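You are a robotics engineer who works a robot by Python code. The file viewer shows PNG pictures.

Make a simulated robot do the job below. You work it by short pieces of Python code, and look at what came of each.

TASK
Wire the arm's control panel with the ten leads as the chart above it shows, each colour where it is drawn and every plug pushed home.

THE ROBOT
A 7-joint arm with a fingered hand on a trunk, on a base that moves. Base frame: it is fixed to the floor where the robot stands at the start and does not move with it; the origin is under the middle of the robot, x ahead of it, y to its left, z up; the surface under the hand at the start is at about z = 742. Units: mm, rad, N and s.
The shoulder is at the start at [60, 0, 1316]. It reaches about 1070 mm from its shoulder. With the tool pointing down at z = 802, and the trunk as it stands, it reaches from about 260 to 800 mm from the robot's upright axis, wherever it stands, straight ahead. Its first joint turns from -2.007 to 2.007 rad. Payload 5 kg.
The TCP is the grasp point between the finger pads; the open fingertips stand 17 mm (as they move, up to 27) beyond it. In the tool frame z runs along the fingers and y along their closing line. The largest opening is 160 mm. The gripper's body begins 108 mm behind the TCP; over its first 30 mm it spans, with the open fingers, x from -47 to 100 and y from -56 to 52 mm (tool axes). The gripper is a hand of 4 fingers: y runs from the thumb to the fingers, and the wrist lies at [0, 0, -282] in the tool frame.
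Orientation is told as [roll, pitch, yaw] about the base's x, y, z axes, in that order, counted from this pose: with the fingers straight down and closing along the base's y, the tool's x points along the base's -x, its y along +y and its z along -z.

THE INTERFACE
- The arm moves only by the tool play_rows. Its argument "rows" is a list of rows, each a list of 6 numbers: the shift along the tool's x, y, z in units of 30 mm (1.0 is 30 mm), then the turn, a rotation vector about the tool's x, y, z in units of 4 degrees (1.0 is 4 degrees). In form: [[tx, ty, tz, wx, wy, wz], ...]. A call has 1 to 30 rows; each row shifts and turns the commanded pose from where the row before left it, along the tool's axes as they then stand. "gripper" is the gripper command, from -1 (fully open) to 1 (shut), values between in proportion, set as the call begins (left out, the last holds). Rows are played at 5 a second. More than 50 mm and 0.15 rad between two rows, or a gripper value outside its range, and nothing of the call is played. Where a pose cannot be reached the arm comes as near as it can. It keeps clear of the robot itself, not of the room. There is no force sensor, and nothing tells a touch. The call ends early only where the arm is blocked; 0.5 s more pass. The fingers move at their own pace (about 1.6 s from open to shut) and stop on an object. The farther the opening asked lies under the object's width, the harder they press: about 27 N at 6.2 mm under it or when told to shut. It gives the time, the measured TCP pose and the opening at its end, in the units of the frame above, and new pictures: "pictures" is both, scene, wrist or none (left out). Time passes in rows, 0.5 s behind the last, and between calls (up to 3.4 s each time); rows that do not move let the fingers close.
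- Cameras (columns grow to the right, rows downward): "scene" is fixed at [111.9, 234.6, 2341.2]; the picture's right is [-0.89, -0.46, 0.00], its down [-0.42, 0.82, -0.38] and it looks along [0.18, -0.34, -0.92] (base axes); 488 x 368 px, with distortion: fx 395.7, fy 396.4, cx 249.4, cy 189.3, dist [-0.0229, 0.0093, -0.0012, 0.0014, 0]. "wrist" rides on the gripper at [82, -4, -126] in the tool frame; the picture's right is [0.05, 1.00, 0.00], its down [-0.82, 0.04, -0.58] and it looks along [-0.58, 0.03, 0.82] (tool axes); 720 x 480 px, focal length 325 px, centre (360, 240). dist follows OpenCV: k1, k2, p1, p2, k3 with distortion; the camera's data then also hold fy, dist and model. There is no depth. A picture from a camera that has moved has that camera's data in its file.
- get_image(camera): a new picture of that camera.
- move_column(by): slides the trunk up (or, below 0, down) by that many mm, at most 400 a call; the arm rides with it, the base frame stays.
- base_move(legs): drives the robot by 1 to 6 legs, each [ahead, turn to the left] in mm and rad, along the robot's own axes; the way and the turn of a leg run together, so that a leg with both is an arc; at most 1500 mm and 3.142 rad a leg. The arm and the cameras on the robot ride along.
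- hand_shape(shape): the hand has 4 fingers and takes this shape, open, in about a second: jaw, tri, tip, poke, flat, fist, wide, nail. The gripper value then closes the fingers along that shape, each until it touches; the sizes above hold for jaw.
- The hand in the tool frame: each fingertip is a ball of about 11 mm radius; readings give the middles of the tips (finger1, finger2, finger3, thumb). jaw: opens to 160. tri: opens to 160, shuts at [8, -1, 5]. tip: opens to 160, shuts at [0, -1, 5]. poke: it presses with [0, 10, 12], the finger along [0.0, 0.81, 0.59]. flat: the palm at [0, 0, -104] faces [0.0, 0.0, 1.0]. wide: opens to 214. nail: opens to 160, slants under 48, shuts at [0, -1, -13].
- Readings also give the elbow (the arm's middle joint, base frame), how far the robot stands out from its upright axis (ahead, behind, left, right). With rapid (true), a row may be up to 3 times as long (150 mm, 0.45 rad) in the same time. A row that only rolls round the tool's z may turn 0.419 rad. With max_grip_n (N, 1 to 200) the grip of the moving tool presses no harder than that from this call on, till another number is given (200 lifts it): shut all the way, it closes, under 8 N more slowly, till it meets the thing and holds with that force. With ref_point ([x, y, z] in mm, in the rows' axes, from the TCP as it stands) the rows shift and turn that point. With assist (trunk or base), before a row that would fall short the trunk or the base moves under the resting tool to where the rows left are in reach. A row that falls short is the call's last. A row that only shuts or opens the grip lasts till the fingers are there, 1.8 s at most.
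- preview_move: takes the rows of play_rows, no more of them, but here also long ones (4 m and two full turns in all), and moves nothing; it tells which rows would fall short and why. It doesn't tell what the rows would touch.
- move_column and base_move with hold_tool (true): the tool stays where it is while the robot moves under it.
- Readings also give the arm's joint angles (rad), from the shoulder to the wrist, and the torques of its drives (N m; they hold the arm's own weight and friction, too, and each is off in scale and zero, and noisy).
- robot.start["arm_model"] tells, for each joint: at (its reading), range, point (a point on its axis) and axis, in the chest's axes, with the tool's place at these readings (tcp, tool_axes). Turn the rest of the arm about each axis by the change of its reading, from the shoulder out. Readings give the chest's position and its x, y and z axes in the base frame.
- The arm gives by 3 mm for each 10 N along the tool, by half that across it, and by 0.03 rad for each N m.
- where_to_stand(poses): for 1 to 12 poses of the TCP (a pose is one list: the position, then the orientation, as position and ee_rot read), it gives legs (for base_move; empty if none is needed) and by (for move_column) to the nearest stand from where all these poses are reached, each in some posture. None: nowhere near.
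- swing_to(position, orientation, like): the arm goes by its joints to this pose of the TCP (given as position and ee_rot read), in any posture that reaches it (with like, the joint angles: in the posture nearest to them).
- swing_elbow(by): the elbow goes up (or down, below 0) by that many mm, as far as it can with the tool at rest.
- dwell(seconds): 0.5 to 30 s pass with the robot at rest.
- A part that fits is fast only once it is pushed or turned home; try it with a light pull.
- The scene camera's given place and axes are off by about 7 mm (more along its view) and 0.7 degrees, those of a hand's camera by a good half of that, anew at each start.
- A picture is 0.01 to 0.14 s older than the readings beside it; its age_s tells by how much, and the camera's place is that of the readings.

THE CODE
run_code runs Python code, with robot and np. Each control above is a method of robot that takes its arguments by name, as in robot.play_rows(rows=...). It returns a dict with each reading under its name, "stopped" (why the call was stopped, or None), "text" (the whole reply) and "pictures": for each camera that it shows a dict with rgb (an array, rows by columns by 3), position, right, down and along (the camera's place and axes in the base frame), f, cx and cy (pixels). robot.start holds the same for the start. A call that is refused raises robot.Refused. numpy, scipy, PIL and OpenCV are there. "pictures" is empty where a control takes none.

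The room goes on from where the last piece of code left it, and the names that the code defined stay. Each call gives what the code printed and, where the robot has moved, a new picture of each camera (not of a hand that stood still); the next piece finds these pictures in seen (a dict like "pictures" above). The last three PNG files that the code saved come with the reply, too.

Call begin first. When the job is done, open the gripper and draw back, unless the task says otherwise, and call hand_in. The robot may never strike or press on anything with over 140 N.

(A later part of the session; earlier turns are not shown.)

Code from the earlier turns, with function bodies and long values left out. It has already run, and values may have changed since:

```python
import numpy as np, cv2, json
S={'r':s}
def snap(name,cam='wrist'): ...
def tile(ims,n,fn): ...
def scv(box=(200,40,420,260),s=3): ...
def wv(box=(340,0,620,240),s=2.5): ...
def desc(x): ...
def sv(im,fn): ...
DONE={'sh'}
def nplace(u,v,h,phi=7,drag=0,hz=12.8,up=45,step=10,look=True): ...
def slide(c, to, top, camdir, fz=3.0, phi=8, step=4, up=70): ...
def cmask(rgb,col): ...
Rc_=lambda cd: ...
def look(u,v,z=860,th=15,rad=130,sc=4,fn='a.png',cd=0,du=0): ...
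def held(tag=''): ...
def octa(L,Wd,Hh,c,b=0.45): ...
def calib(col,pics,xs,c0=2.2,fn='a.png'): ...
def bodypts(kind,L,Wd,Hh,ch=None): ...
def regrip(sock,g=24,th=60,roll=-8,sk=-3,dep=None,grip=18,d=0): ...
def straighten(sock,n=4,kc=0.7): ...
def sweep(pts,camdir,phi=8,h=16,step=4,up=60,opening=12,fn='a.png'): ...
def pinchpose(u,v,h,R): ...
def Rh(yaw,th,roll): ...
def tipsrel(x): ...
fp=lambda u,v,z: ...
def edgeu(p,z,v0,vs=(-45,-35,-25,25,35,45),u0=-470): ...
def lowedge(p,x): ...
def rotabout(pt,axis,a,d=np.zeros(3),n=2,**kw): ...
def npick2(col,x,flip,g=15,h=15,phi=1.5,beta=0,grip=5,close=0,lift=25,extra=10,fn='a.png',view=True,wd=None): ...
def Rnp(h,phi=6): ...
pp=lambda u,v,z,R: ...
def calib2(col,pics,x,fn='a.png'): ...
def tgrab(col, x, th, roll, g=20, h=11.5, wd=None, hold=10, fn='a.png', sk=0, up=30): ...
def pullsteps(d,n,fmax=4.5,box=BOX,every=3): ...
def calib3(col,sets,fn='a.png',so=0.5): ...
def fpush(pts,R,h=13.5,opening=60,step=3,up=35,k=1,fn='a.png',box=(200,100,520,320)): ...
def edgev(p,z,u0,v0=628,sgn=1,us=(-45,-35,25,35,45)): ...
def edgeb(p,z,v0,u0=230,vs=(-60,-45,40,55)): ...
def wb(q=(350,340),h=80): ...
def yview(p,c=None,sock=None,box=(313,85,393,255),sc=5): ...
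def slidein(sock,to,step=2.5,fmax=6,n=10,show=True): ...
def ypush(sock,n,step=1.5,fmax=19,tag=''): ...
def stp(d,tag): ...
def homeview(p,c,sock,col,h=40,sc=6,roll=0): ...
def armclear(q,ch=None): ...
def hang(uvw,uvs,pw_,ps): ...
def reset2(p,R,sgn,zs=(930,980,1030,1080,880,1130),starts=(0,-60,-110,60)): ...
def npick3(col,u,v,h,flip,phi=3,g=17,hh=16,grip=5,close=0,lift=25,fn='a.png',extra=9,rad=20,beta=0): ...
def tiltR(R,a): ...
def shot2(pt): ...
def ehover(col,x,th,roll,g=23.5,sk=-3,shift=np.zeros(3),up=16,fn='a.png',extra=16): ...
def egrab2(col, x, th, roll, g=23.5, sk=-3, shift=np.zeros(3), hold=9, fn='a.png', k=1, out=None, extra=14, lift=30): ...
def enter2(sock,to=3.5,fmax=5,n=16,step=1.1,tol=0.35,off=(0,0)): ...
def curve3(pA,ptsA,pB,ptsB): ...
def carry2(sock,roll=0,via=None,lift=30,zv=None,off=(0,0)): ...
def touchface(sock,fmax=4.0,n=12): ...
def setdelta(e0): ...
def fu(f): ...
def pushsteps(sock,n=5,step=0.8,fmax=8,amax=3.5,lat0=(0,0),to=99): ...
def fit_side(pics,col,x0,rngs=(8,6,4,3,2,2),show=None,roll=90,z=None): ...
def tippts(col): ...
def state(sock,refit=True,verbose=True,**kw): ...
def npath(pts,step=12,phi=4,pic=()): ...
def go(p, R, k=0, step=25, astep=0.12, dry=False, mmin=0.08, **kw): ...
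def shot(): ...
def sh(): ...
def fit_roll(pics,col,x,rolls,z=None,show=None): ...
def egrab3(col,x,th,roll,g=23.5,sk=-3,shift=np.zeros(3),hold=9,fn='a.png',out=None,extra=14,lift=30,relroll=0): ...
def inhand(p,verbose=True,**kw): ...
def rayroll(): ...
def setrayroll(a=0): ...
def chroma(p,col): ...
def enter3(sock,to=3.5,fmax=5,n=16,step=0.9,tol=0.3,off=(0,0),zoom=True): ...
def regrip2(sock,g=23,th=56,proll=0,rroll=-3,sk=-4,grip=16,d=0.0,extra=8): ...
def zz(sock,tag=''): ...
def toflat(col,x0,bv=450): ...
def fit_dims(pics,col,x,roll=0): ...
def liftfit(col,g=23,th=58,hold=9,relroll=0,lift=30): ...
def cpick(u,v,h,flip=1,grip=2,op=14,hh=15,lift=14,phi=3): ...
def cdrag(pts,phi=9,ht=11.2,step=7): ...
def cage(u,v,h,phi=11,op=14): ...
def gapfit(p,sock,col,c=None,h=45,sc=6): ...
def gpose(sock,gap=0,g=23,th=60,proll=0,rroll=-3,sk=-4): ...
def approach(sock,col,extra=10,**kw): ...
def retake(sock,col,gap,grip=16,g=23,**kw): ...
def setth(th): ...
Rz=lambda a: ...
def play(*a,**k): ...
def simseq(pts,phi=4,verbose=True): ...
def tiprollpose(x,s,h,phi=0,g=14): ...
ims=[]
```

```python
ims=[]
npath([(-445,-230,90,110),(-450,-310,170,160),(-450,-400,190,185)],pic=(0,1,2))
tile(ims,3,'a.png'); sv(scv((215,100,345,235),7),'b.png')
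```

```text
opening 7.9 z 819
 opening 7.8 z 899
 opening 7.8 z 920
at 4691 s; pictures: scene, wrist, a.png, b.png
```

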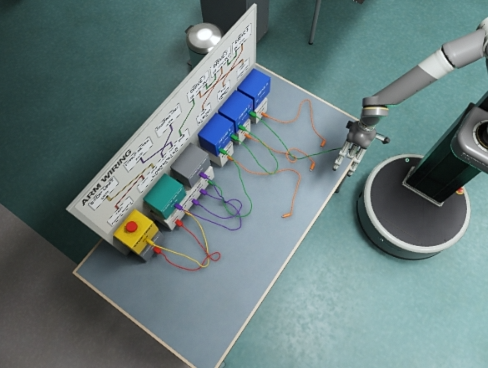

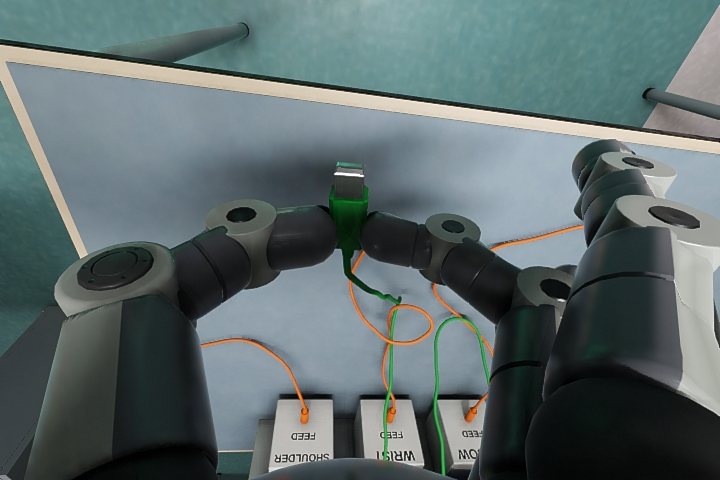

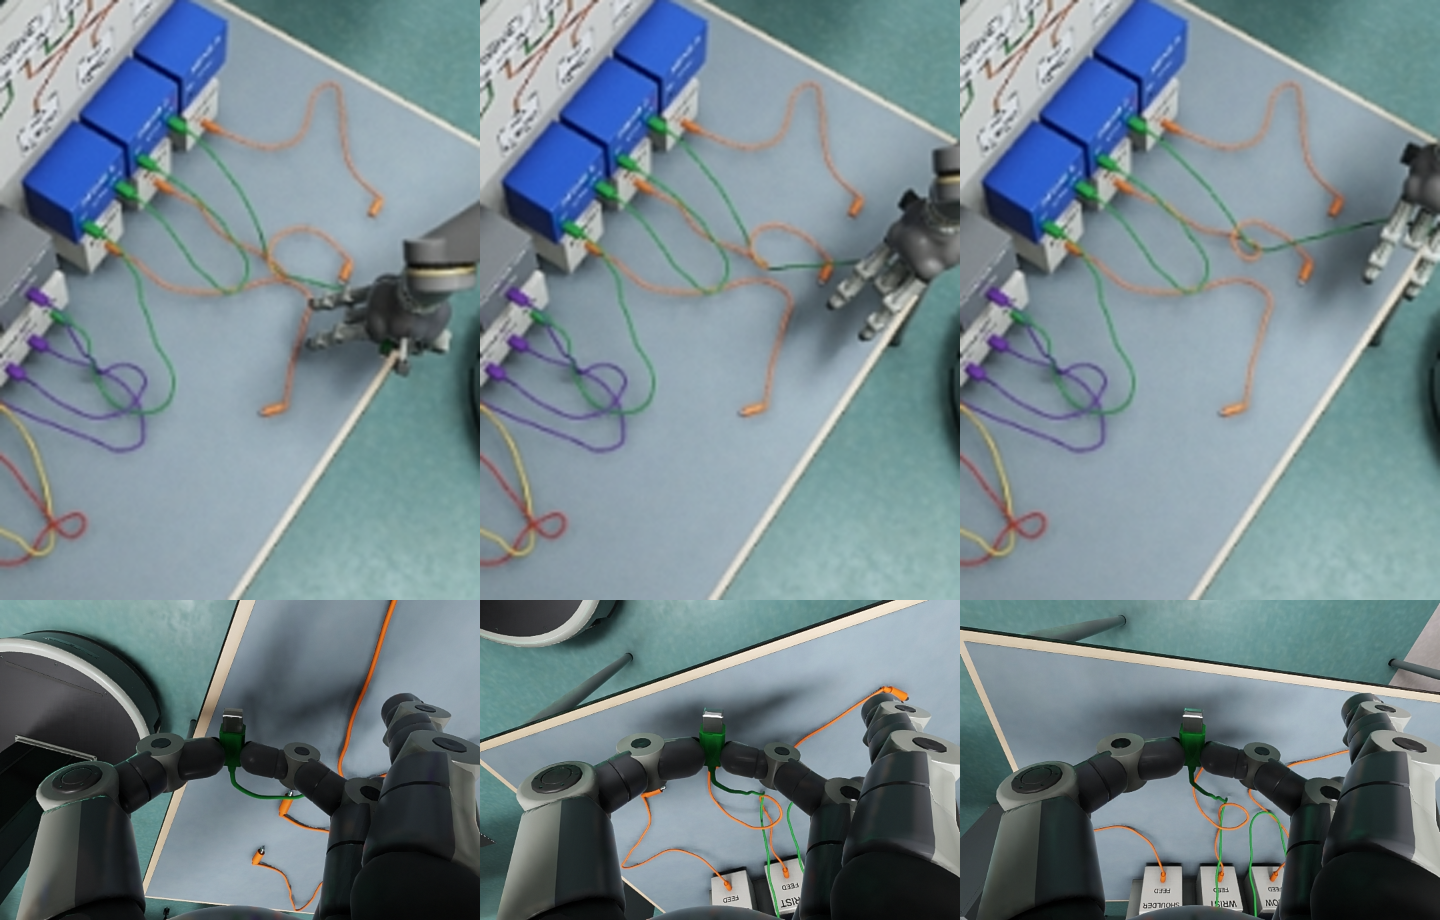

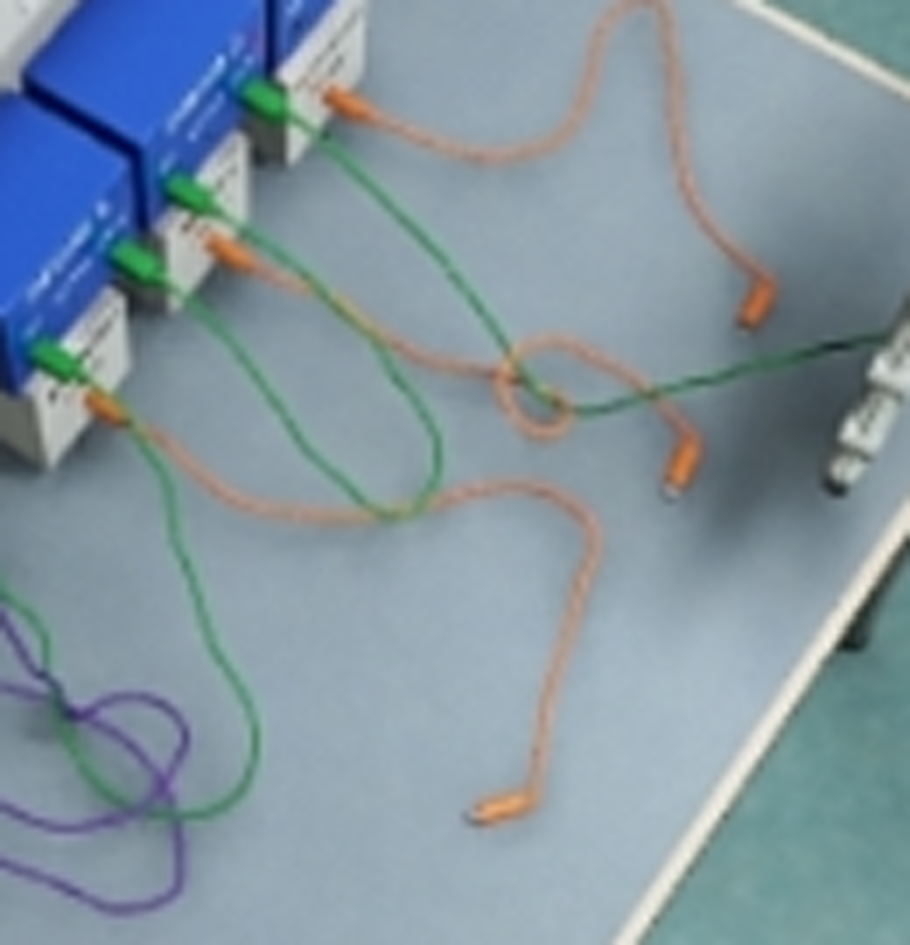

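```python
snap('z'); i1=wv((330,260,470,400),6)
ims=[]
npath([(-430,-500,170,205)],pic=(0,))
snap('z'); i2=wv((310,260,450,400),6)
sv(np.hstack([i1,i2]),'a.png'); sv(scv((215,100,345,235),7),'b.png')
```

```text
opening 7.8 z 895
at 4694 s; pictures: scene, wrist, a.png, b.png
```

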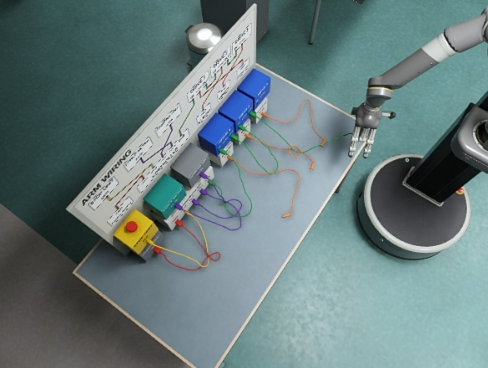

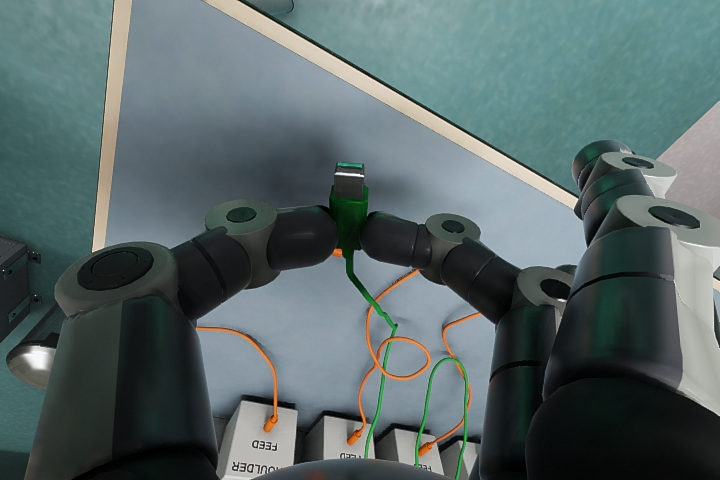

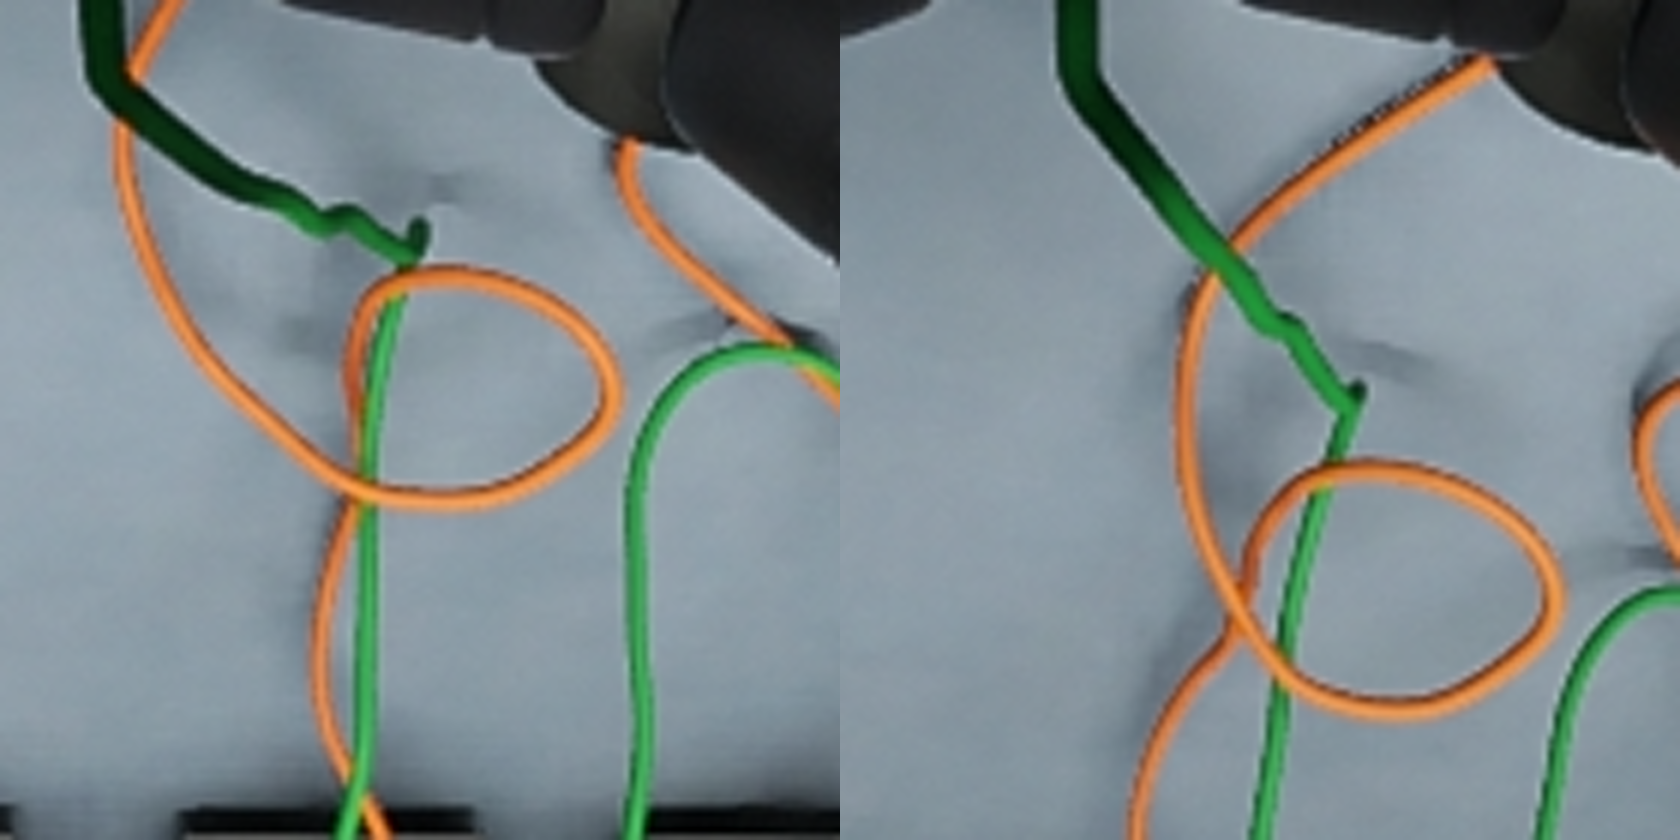

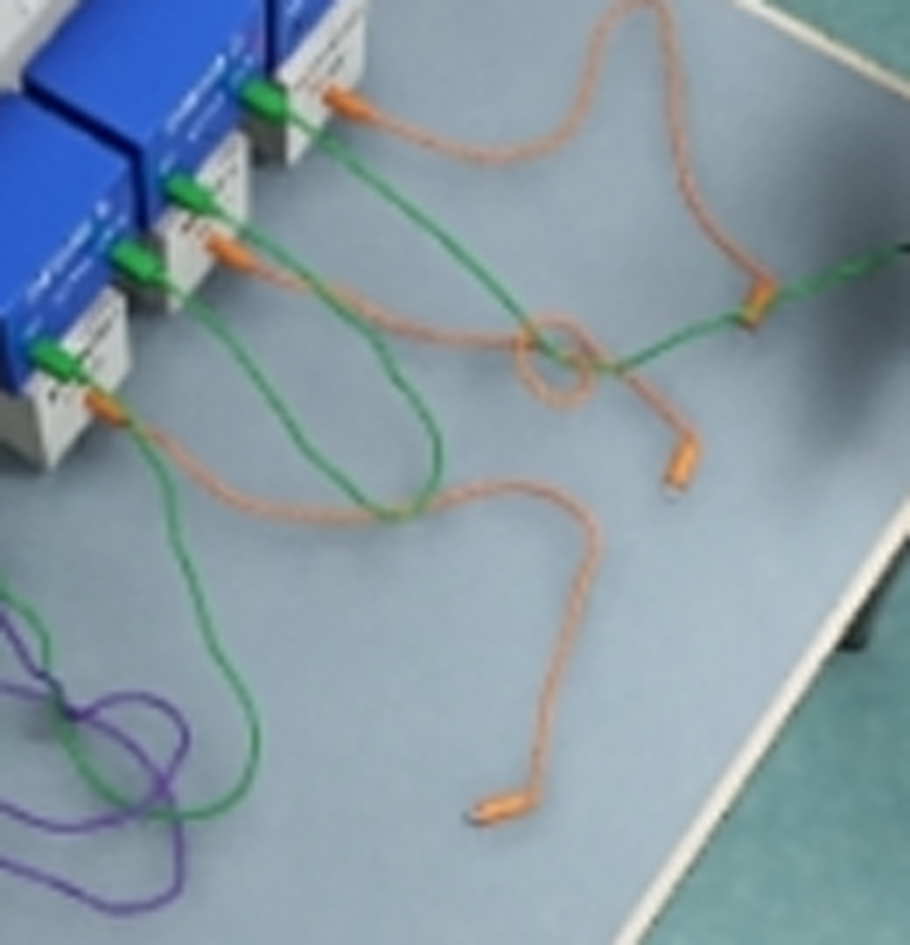

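```python
ims=[]; BX=(200,50,390,287)
npath([(-450,-380,270,190),(-462,-300,350,180)],pic=(0,1))
tile(ims,2,'a.png')
```

```text
opening 6.8 z 1002
 opening 6.9 z 1080
at 4700 s; pictures: scene, wrist, a.png
```

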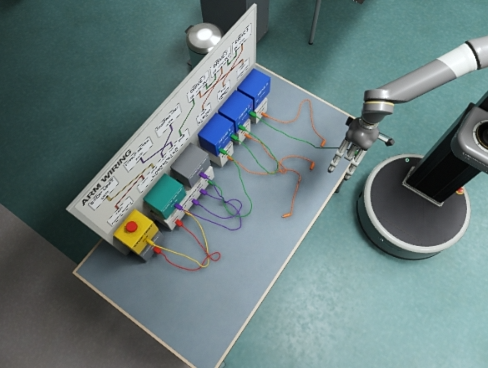

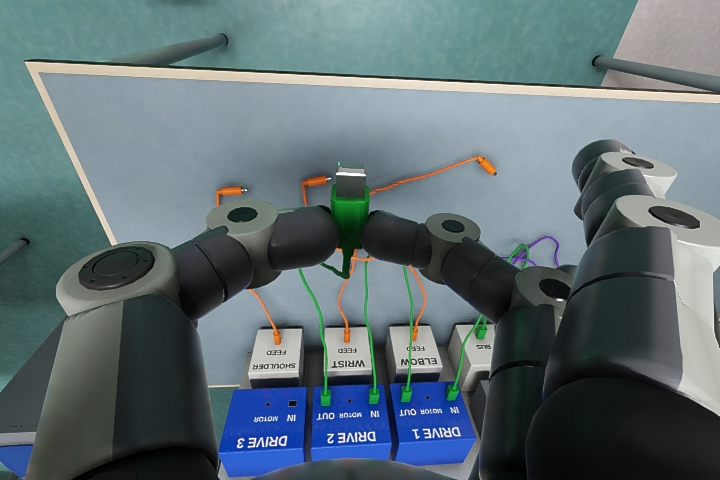

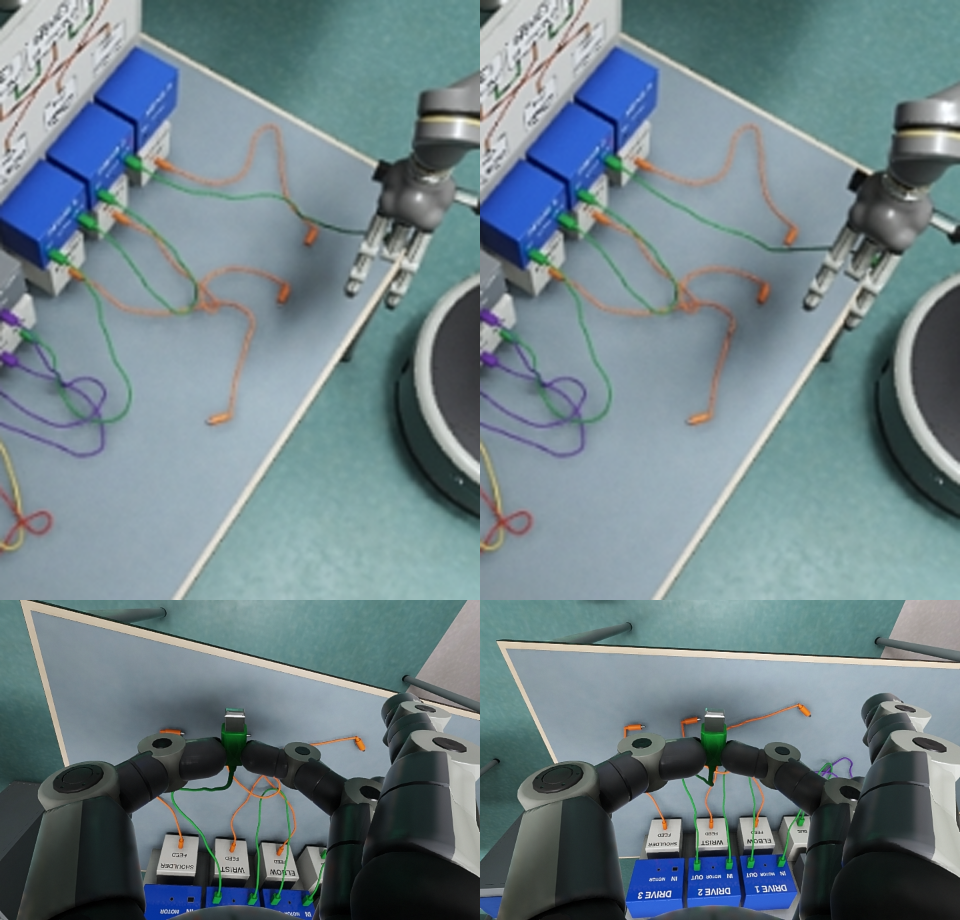

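```python
ims=[]; BX=(200,50,390,287)
npath([(-440,-410,220,170),(-420,-410,100,130),(-425,-395,45,95),(-450,-350,26,80)],pic=(1,2,3),phi=6)
tile(ims,3,'a.png')
```

```text
opening 6.7 z 948
 opening 7.2 z 828
 opening 7.9 z 775
 opening 7.9 z 753
at 4710 s; pictures: scene, wrist, a.png
```

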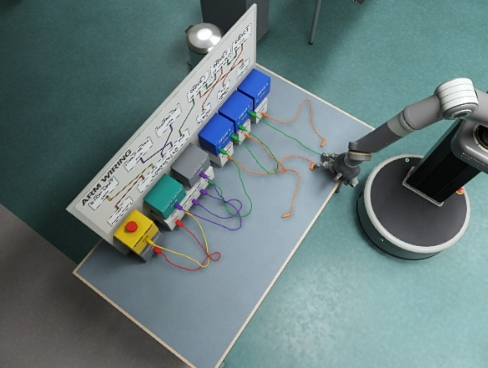

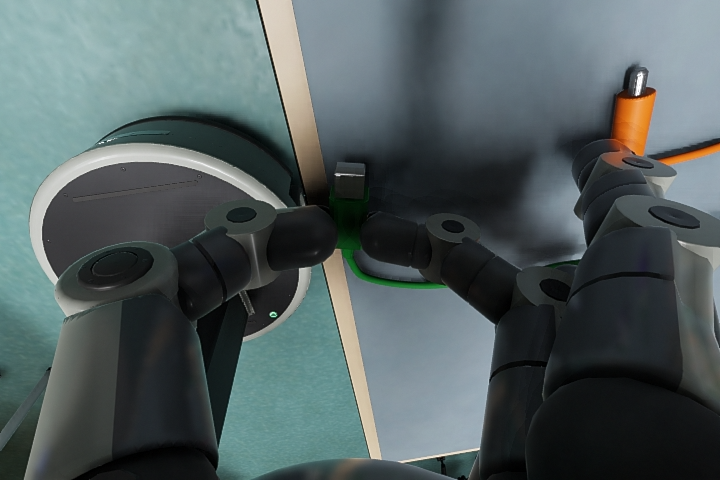

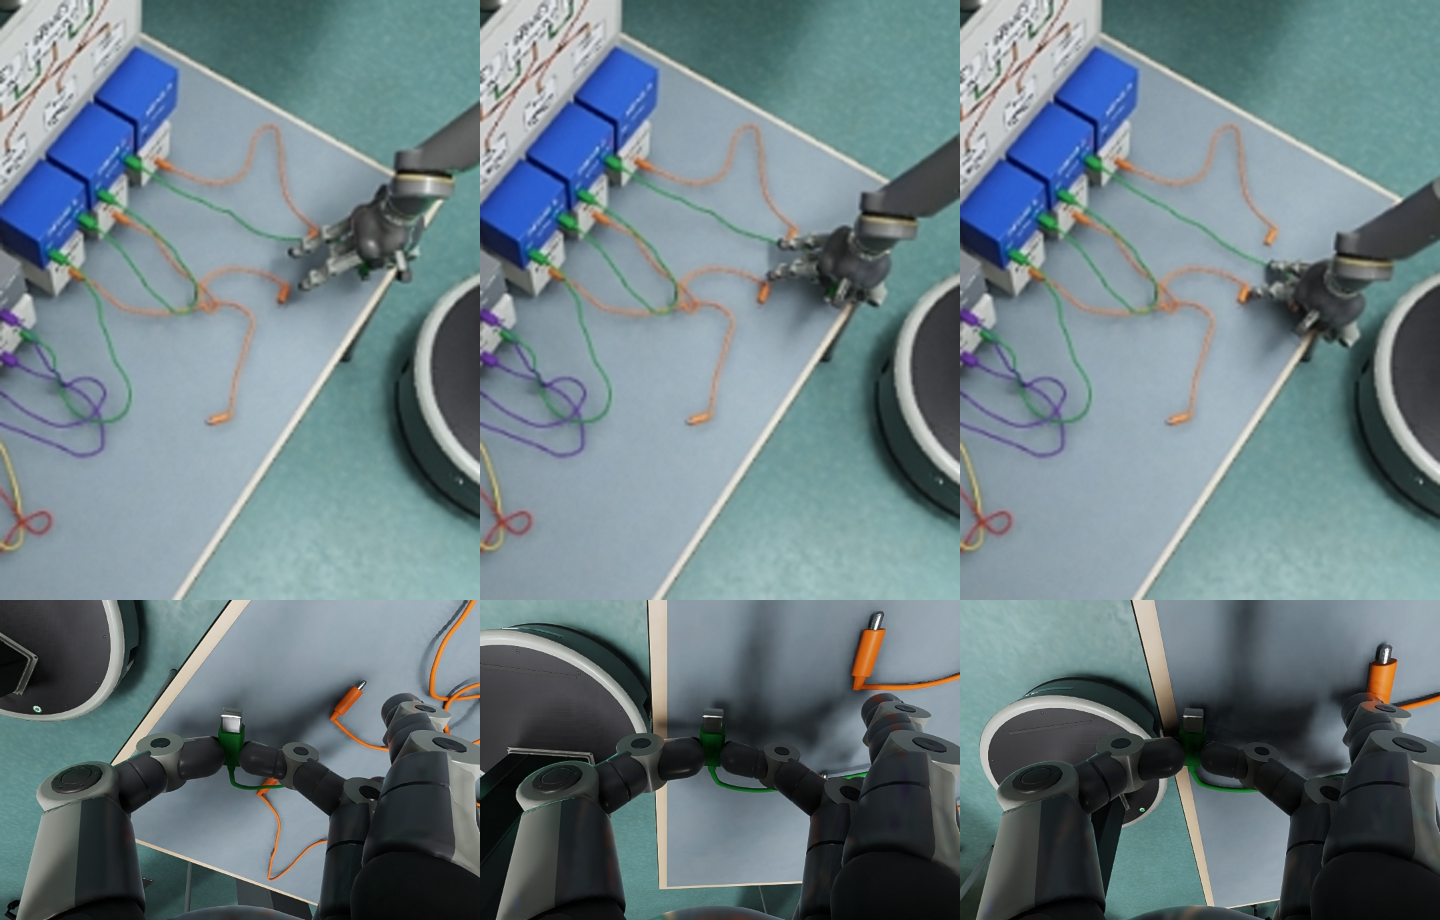

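```python
ims=[]; BX=(200,50,390,287)
npath([(-455,-300,24,70),(-452,-262,24,45),(-458,-262,22,76)],pic=(0,1,2),phi=7)
tile(ims,3,'a.png')
```

```text
opening 7.9 z 753
 opening 7.9 z 755
 opening 8.1 z 750
at 4715 s; pictures: scene, wrist, a.png
```

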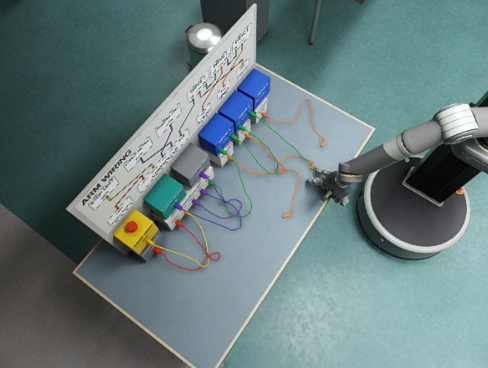

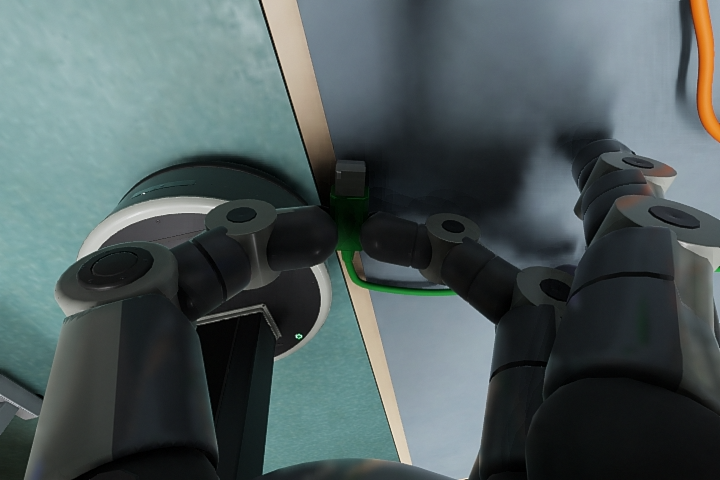

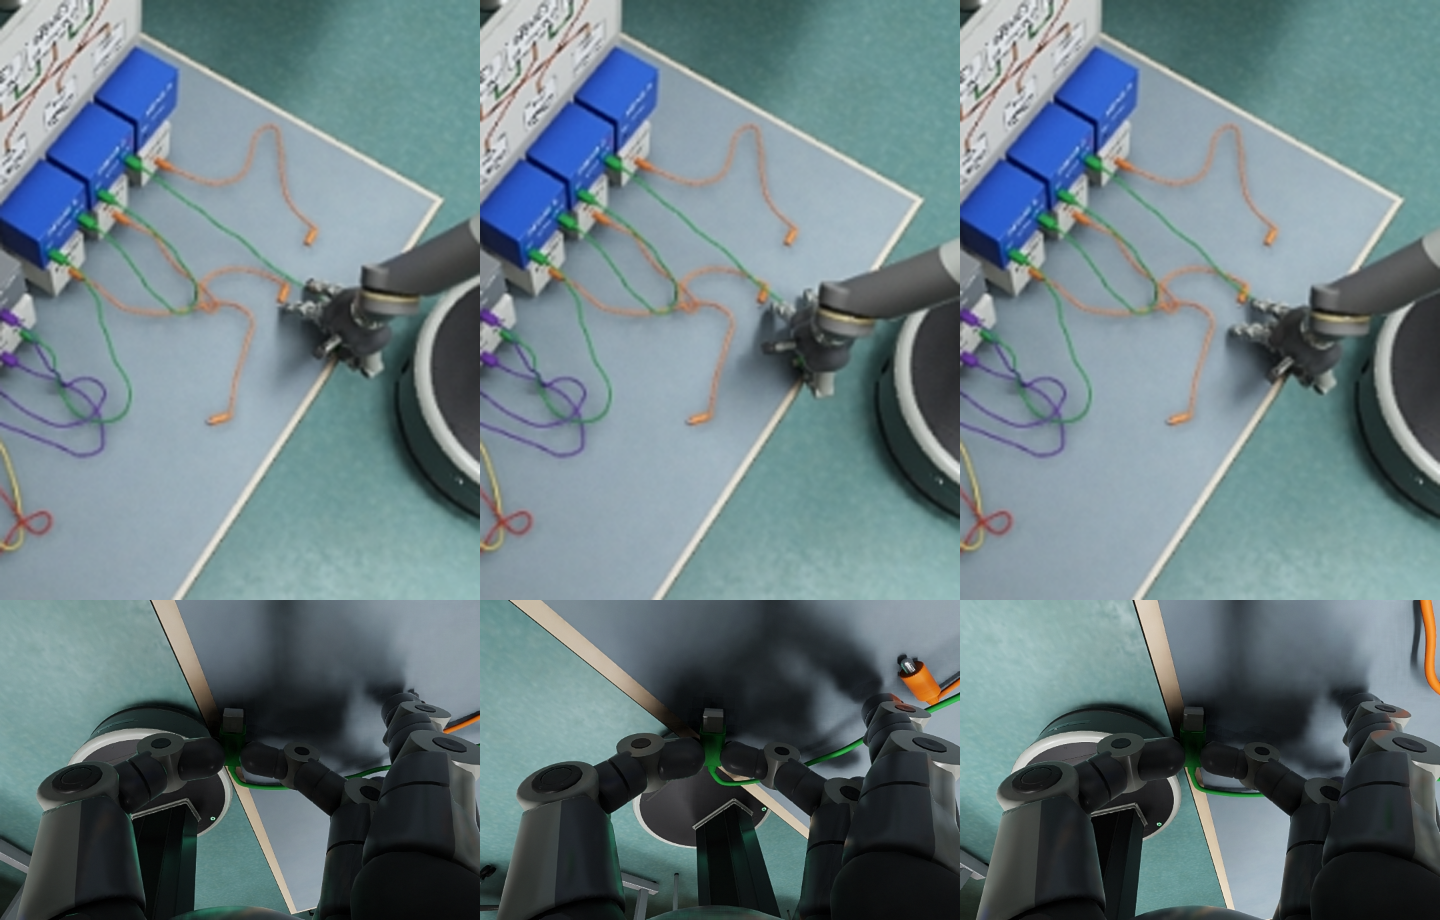

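```python
x=nplace(-459,-258,80,phi=7,hz=15.5); print(desc(x))
```

```text
tips [16.6 19.4 21.6 17.4] [-1.3 -0.1  3.9]
plug green P [-466.25 -244.39  748.2 ] yaw 123.1 pitch,roll [-0.01 -0.01] bias 0.04 n 75 med 0.12
(-466.2,-244.4) h123.1
at 4721 s; pictures: scene, wrist, b.png
```

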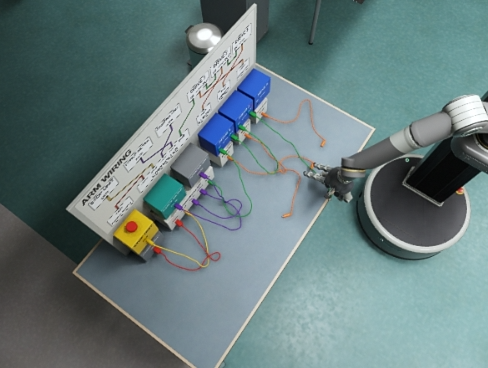

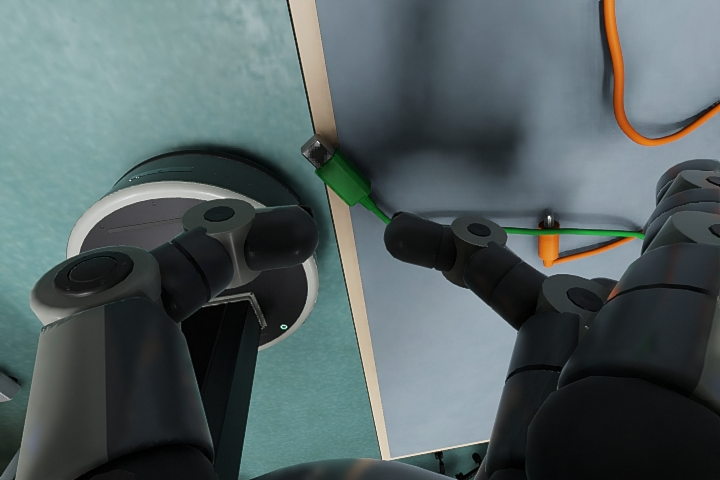

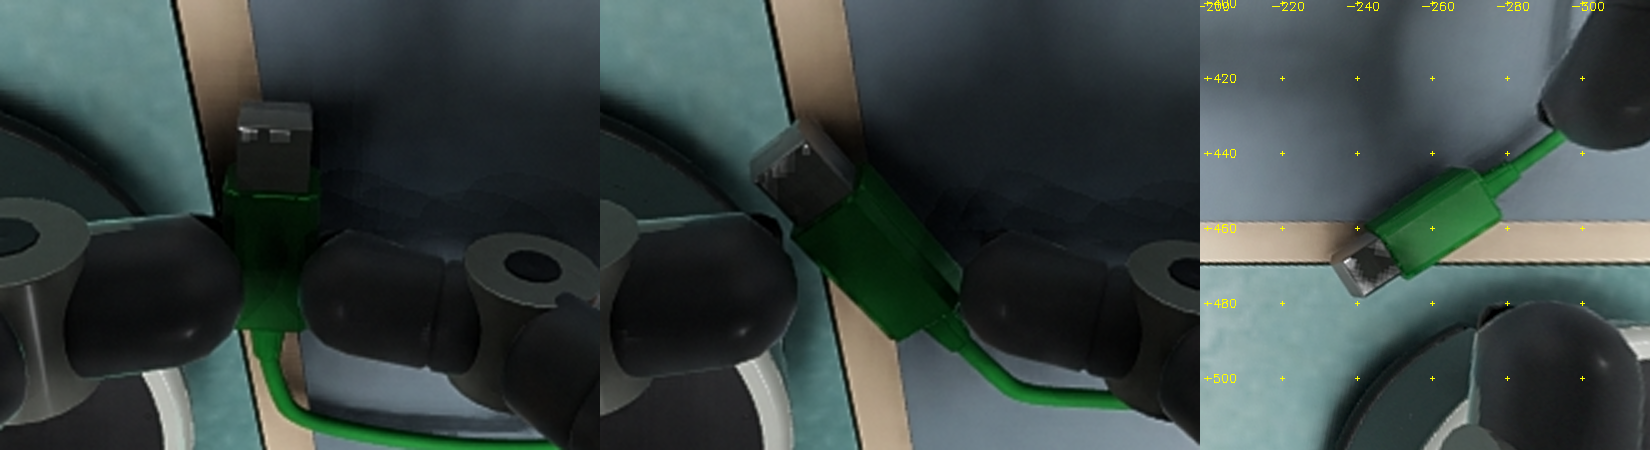

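```python
x=npick3('green',-466.2,-244.4,123,1,hh=16,g=17,extra=9)
if held():
    ims=[]
    npath([(-450,-260,150,110),(-455,-175,150,100),(-452,-165,60,80),(-448,-165,26,30),(-458,-165,22,76)],pic=(1,3,4),phi=7)
    tile(ims,3,'b.png')
```

```text
plug green P [-467.09 -245.53  748.2 ] yaw 124.3 pitch,roll [-0.01 -0.03] bias -0.28 n 75 med 0.19
plug green P [-467.1  -246.61  748.2 ] yaw 124.5 pitch,roll [-0.01 -0.05] bias -0.36 n 89 med 0.14
down [25.2 16.2 22.5 15.5] [-0.6 -0.3  1. ]
held 7.7 [[30.0, 99.6, 2.1], [0.2, 12.7, -12.1], [-30.2, 105.9, -0.4], [-0.2, -19.3, -14.6]]
 opening 7.7 z 768
 opening 7.4 z 880
 opening 7.4 z 880
 opening 7.4 z 789
 opening 7.2 z 754
 opening 7.2 z 752
at 4744 s; pictures: scene, wrist, a.png, b.png
```

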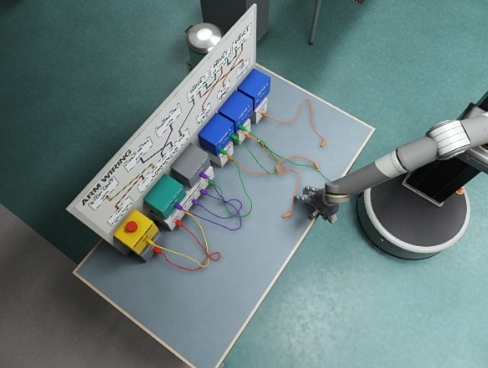

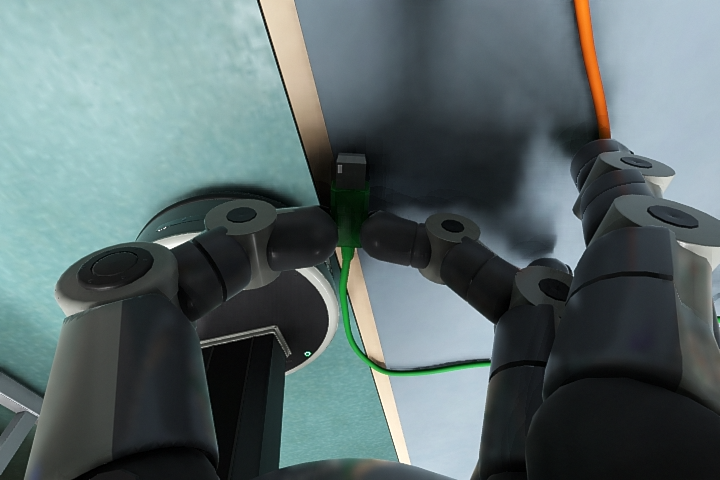

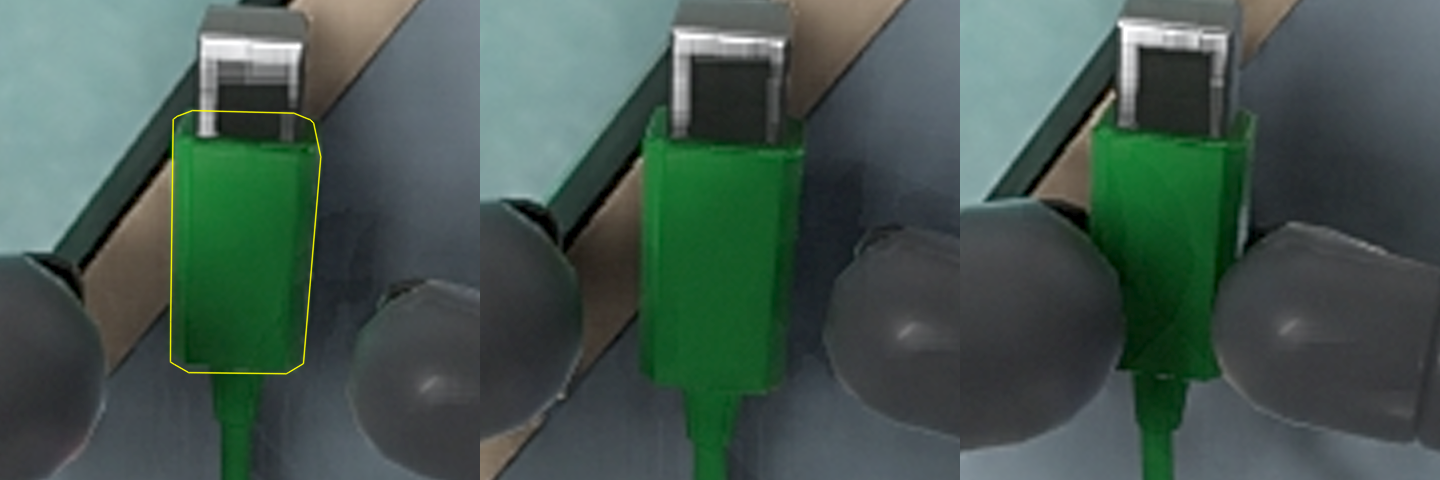

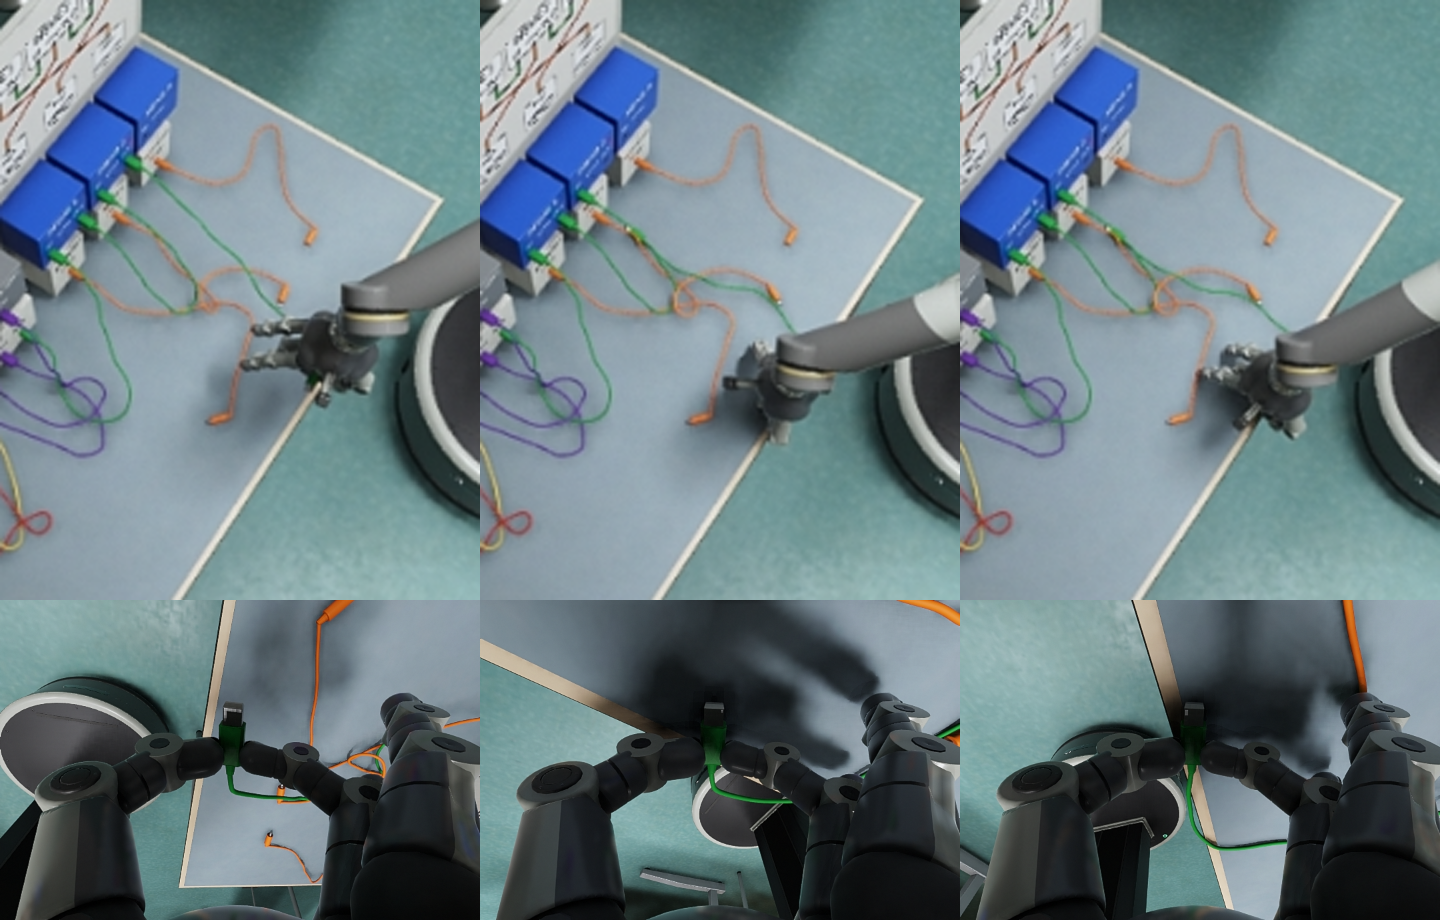

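```python
DONE.discard('d2o')
sv(scv((215,100,345,235),7),'c.png')
ims=[]
npath([(-456,-130,24,86),(-456,-85,22,88)],pic=(0,1),phi=7)
tile(ims,2,'a.png'); sv(scv((215,100,345,235),7),'b.png')
```

```text
opening 7.2 z 752
 opening 6.6 z 752
at 4746 s; pictures: scene, wrist, c.png, a.png, b.png
```

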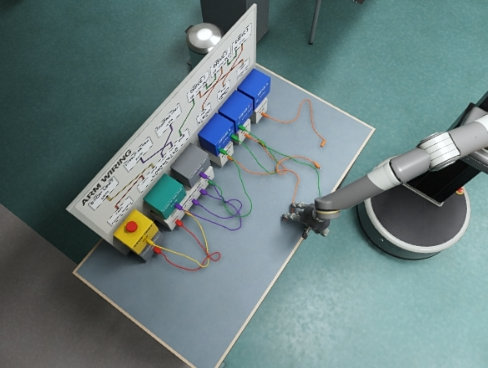

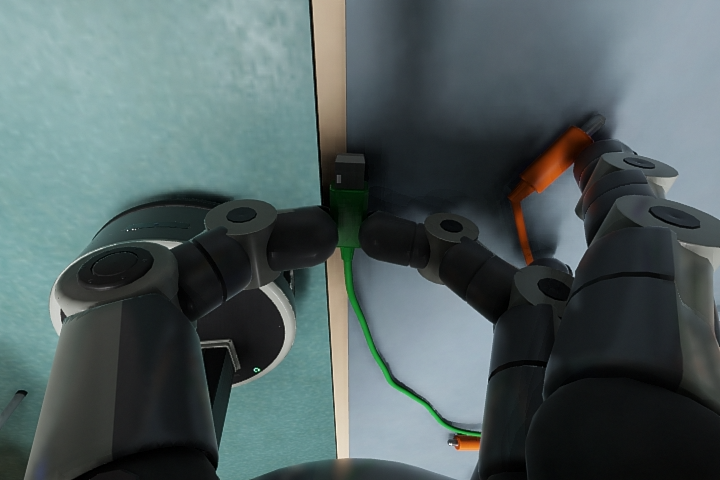

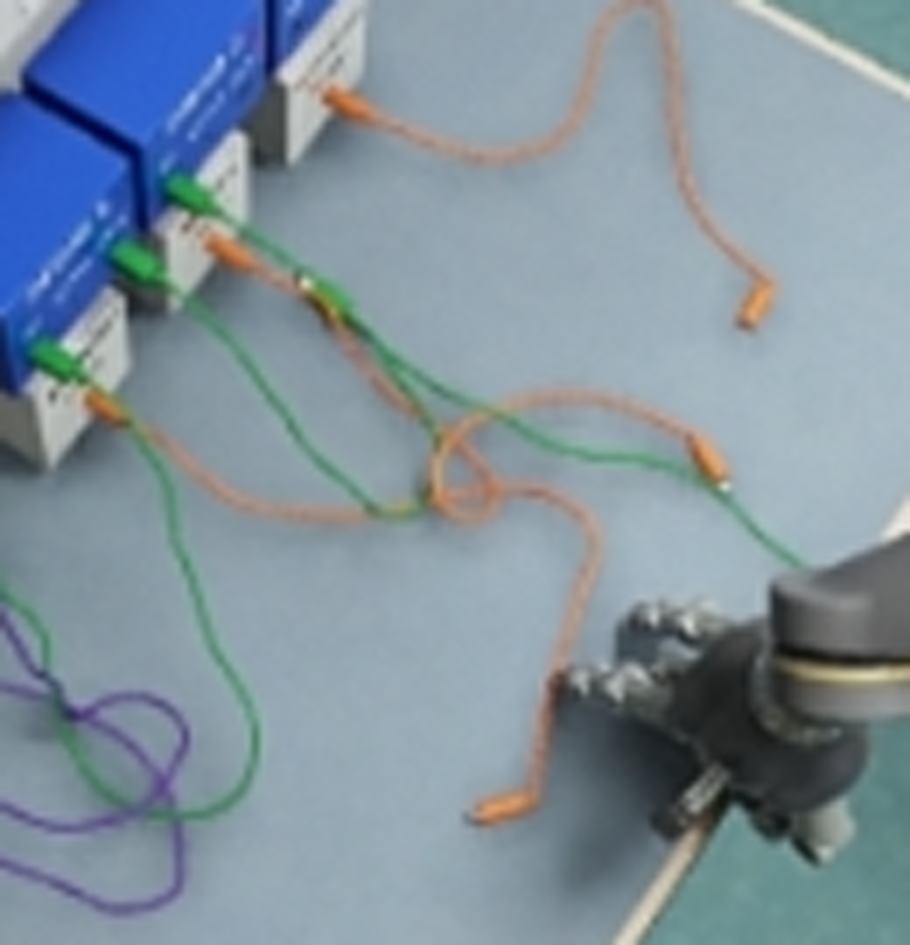

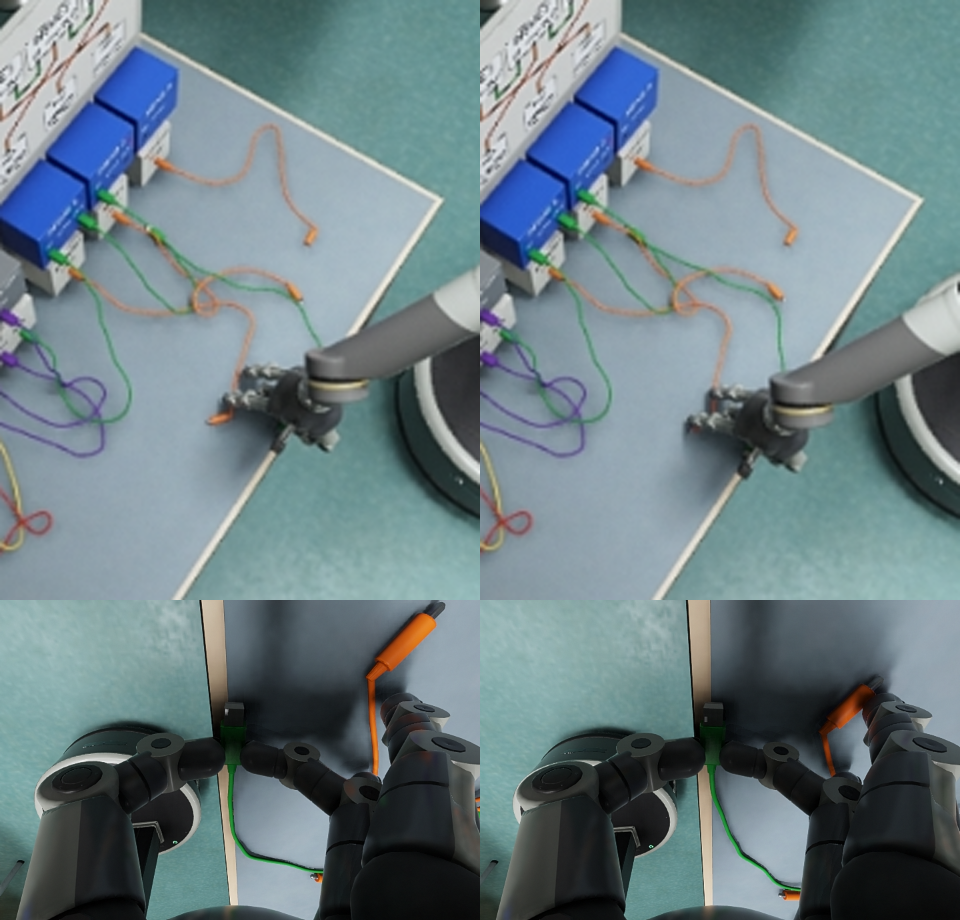

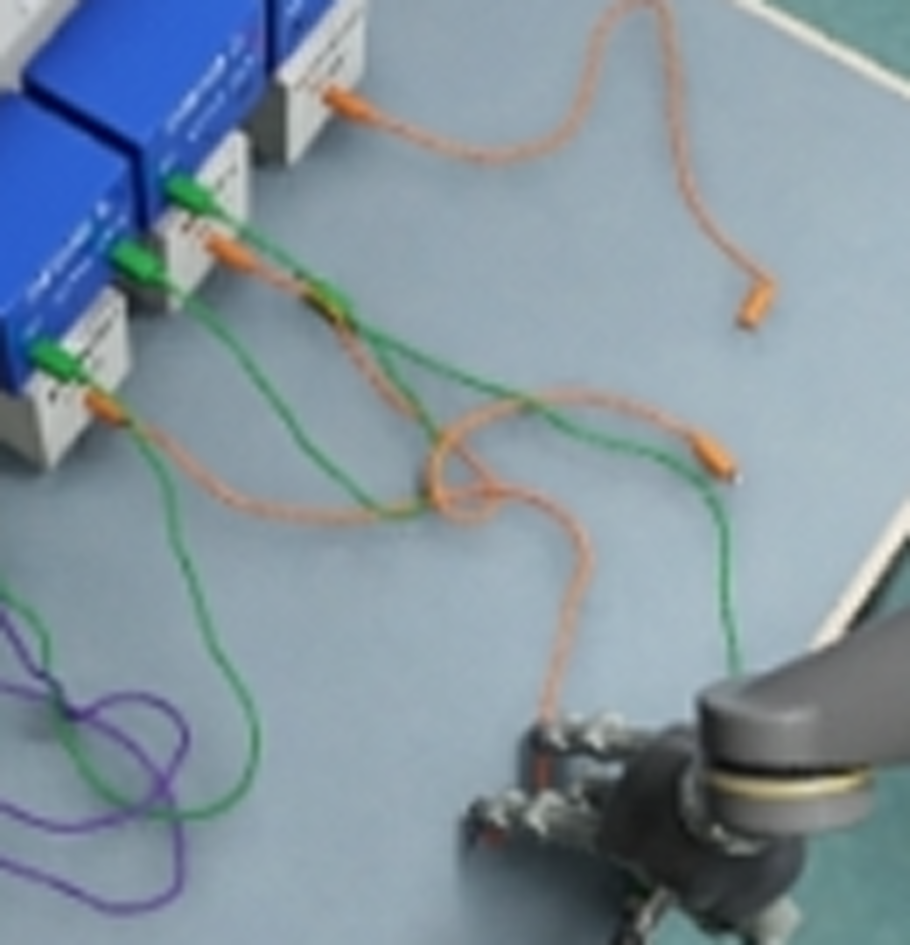

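```python
print(S['r'].get('chest'), [k for k in S['r'].keys()])
simseq([(-450,-200,150,130),(-440,-380,250,170),(-470,-450,400,195),(-550,-482,490,200)])
print([ (j['range']) for j in robot.start['arm_model']['joints']] if 'joints' in robot.start['arm_model'] else robot.start['arm_model'])
```

```text
None ['stopped', 'text', 'clock', 'position', 'ee_rot', 'opening', 'shape', 'fingertips', 'joint angles', 'joint torques', 'elbow', "joints allow a turn about the tool's z of", 'trunk travel left (down, up)', 'robot x, y, heading', 'stands out', 'chest position', 'chest axes', 'pictures']
(-450, -200, 150, 130) (0, 42, {'q': array([ 0.65,  0.76, -0.06,  1.58, -0.18,  0.85, -0.1 ]), 'margin': np.float64(0.99), 'q6min': np.float64(0.83), 'err': np.float64(0.0)})
(-440, -380, 250, 170) (0, 40, {'q': array([ 0.96,  0.39, -0.02,  1.93, -0.16,  0.91, -1.12]), 'margin': np.float64(0.64), 'q6min': np.float64(0.84), 'err': np.float64(0.0)})
(-470, -450, 400, 195) (0, 25, {'q': array([ 1.08,  0.08, -0.01,  1.91, -0.3 ,  1.34, -1.77]), 'margin': np.float64(0.39), 'q6min': np.float64(0.97), 'err': np.float64(0.0)})
(-550, -482, 490, 200) (0, 5, {'q': array([ 1.06, -0.18, -0.01,  1.96, -0.42,  1.62, -1.92]), 'margin': np.float64(0.13), 'q6min': np.float64(1.39), 'err': np.float64(0.0)})
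{'at': [0.25604, 0.4372, -1.09834, 1.68756, -0.03316, 1.50814, 2.83302], 'range': [[-1.95477, 1.95477], [-0.31416, 2.70526], [-2.56563, 2.56563], [0.03491, 2.56563], [-2.86234, 2.86234], [-2.86234, 2.86234], [-3.00197, 3.00197]], 'point': [[60.0, 0.1, -99.9], [60.0, 0.1, 0.1], [107.5, -12.4, 105.2], [225.3, -79.6, 342.9], [257.8, -207.3, 340.3], [291.1, -460.4, 260.9], [291.1, -460.5, 190.9]], 'axis': [[0.0, -0.0001, -1.0], [0.2533, 0.9674, 0.0], [0.4096, -0.1072, 0.9059], [0.8956, 0.2359, -0.377], [0.1244, -0.9468, -0.2969], [0.8251, -0.2631, -0.5], [0.0001, -0.0003, -1.0]], 'slides': [False, False, False, False, False, False, False], 'tcp': [291.1, -460.5, -20.8], 'tool_axes': [[-1.0, -0.0001, -0.0001], [-0.0001, 1.0, -0.0003], [0.0001, -0.0003, -1.0]]}
at 4746 s; pictures: none, as the robot has not moved
```

```python
ims=[]; BX=(215,40,415,290)
npath([(-450,-100,70,95),(-440,-200,170,130),(-420,-380,260,170),(-450,-445,390,195)],pic=(2,3),phi=5)
tile(ims,2,'a.png'); sv(scv((215,80,375,235),6),'b.png')
```

```text
opening 6.6 z 798
 opening 6.6 z 899
 opening 6.6 z 990
 opening 5.9 z 1118
at 4758 s; pictures: scene, wrist, a.png, b.png
```

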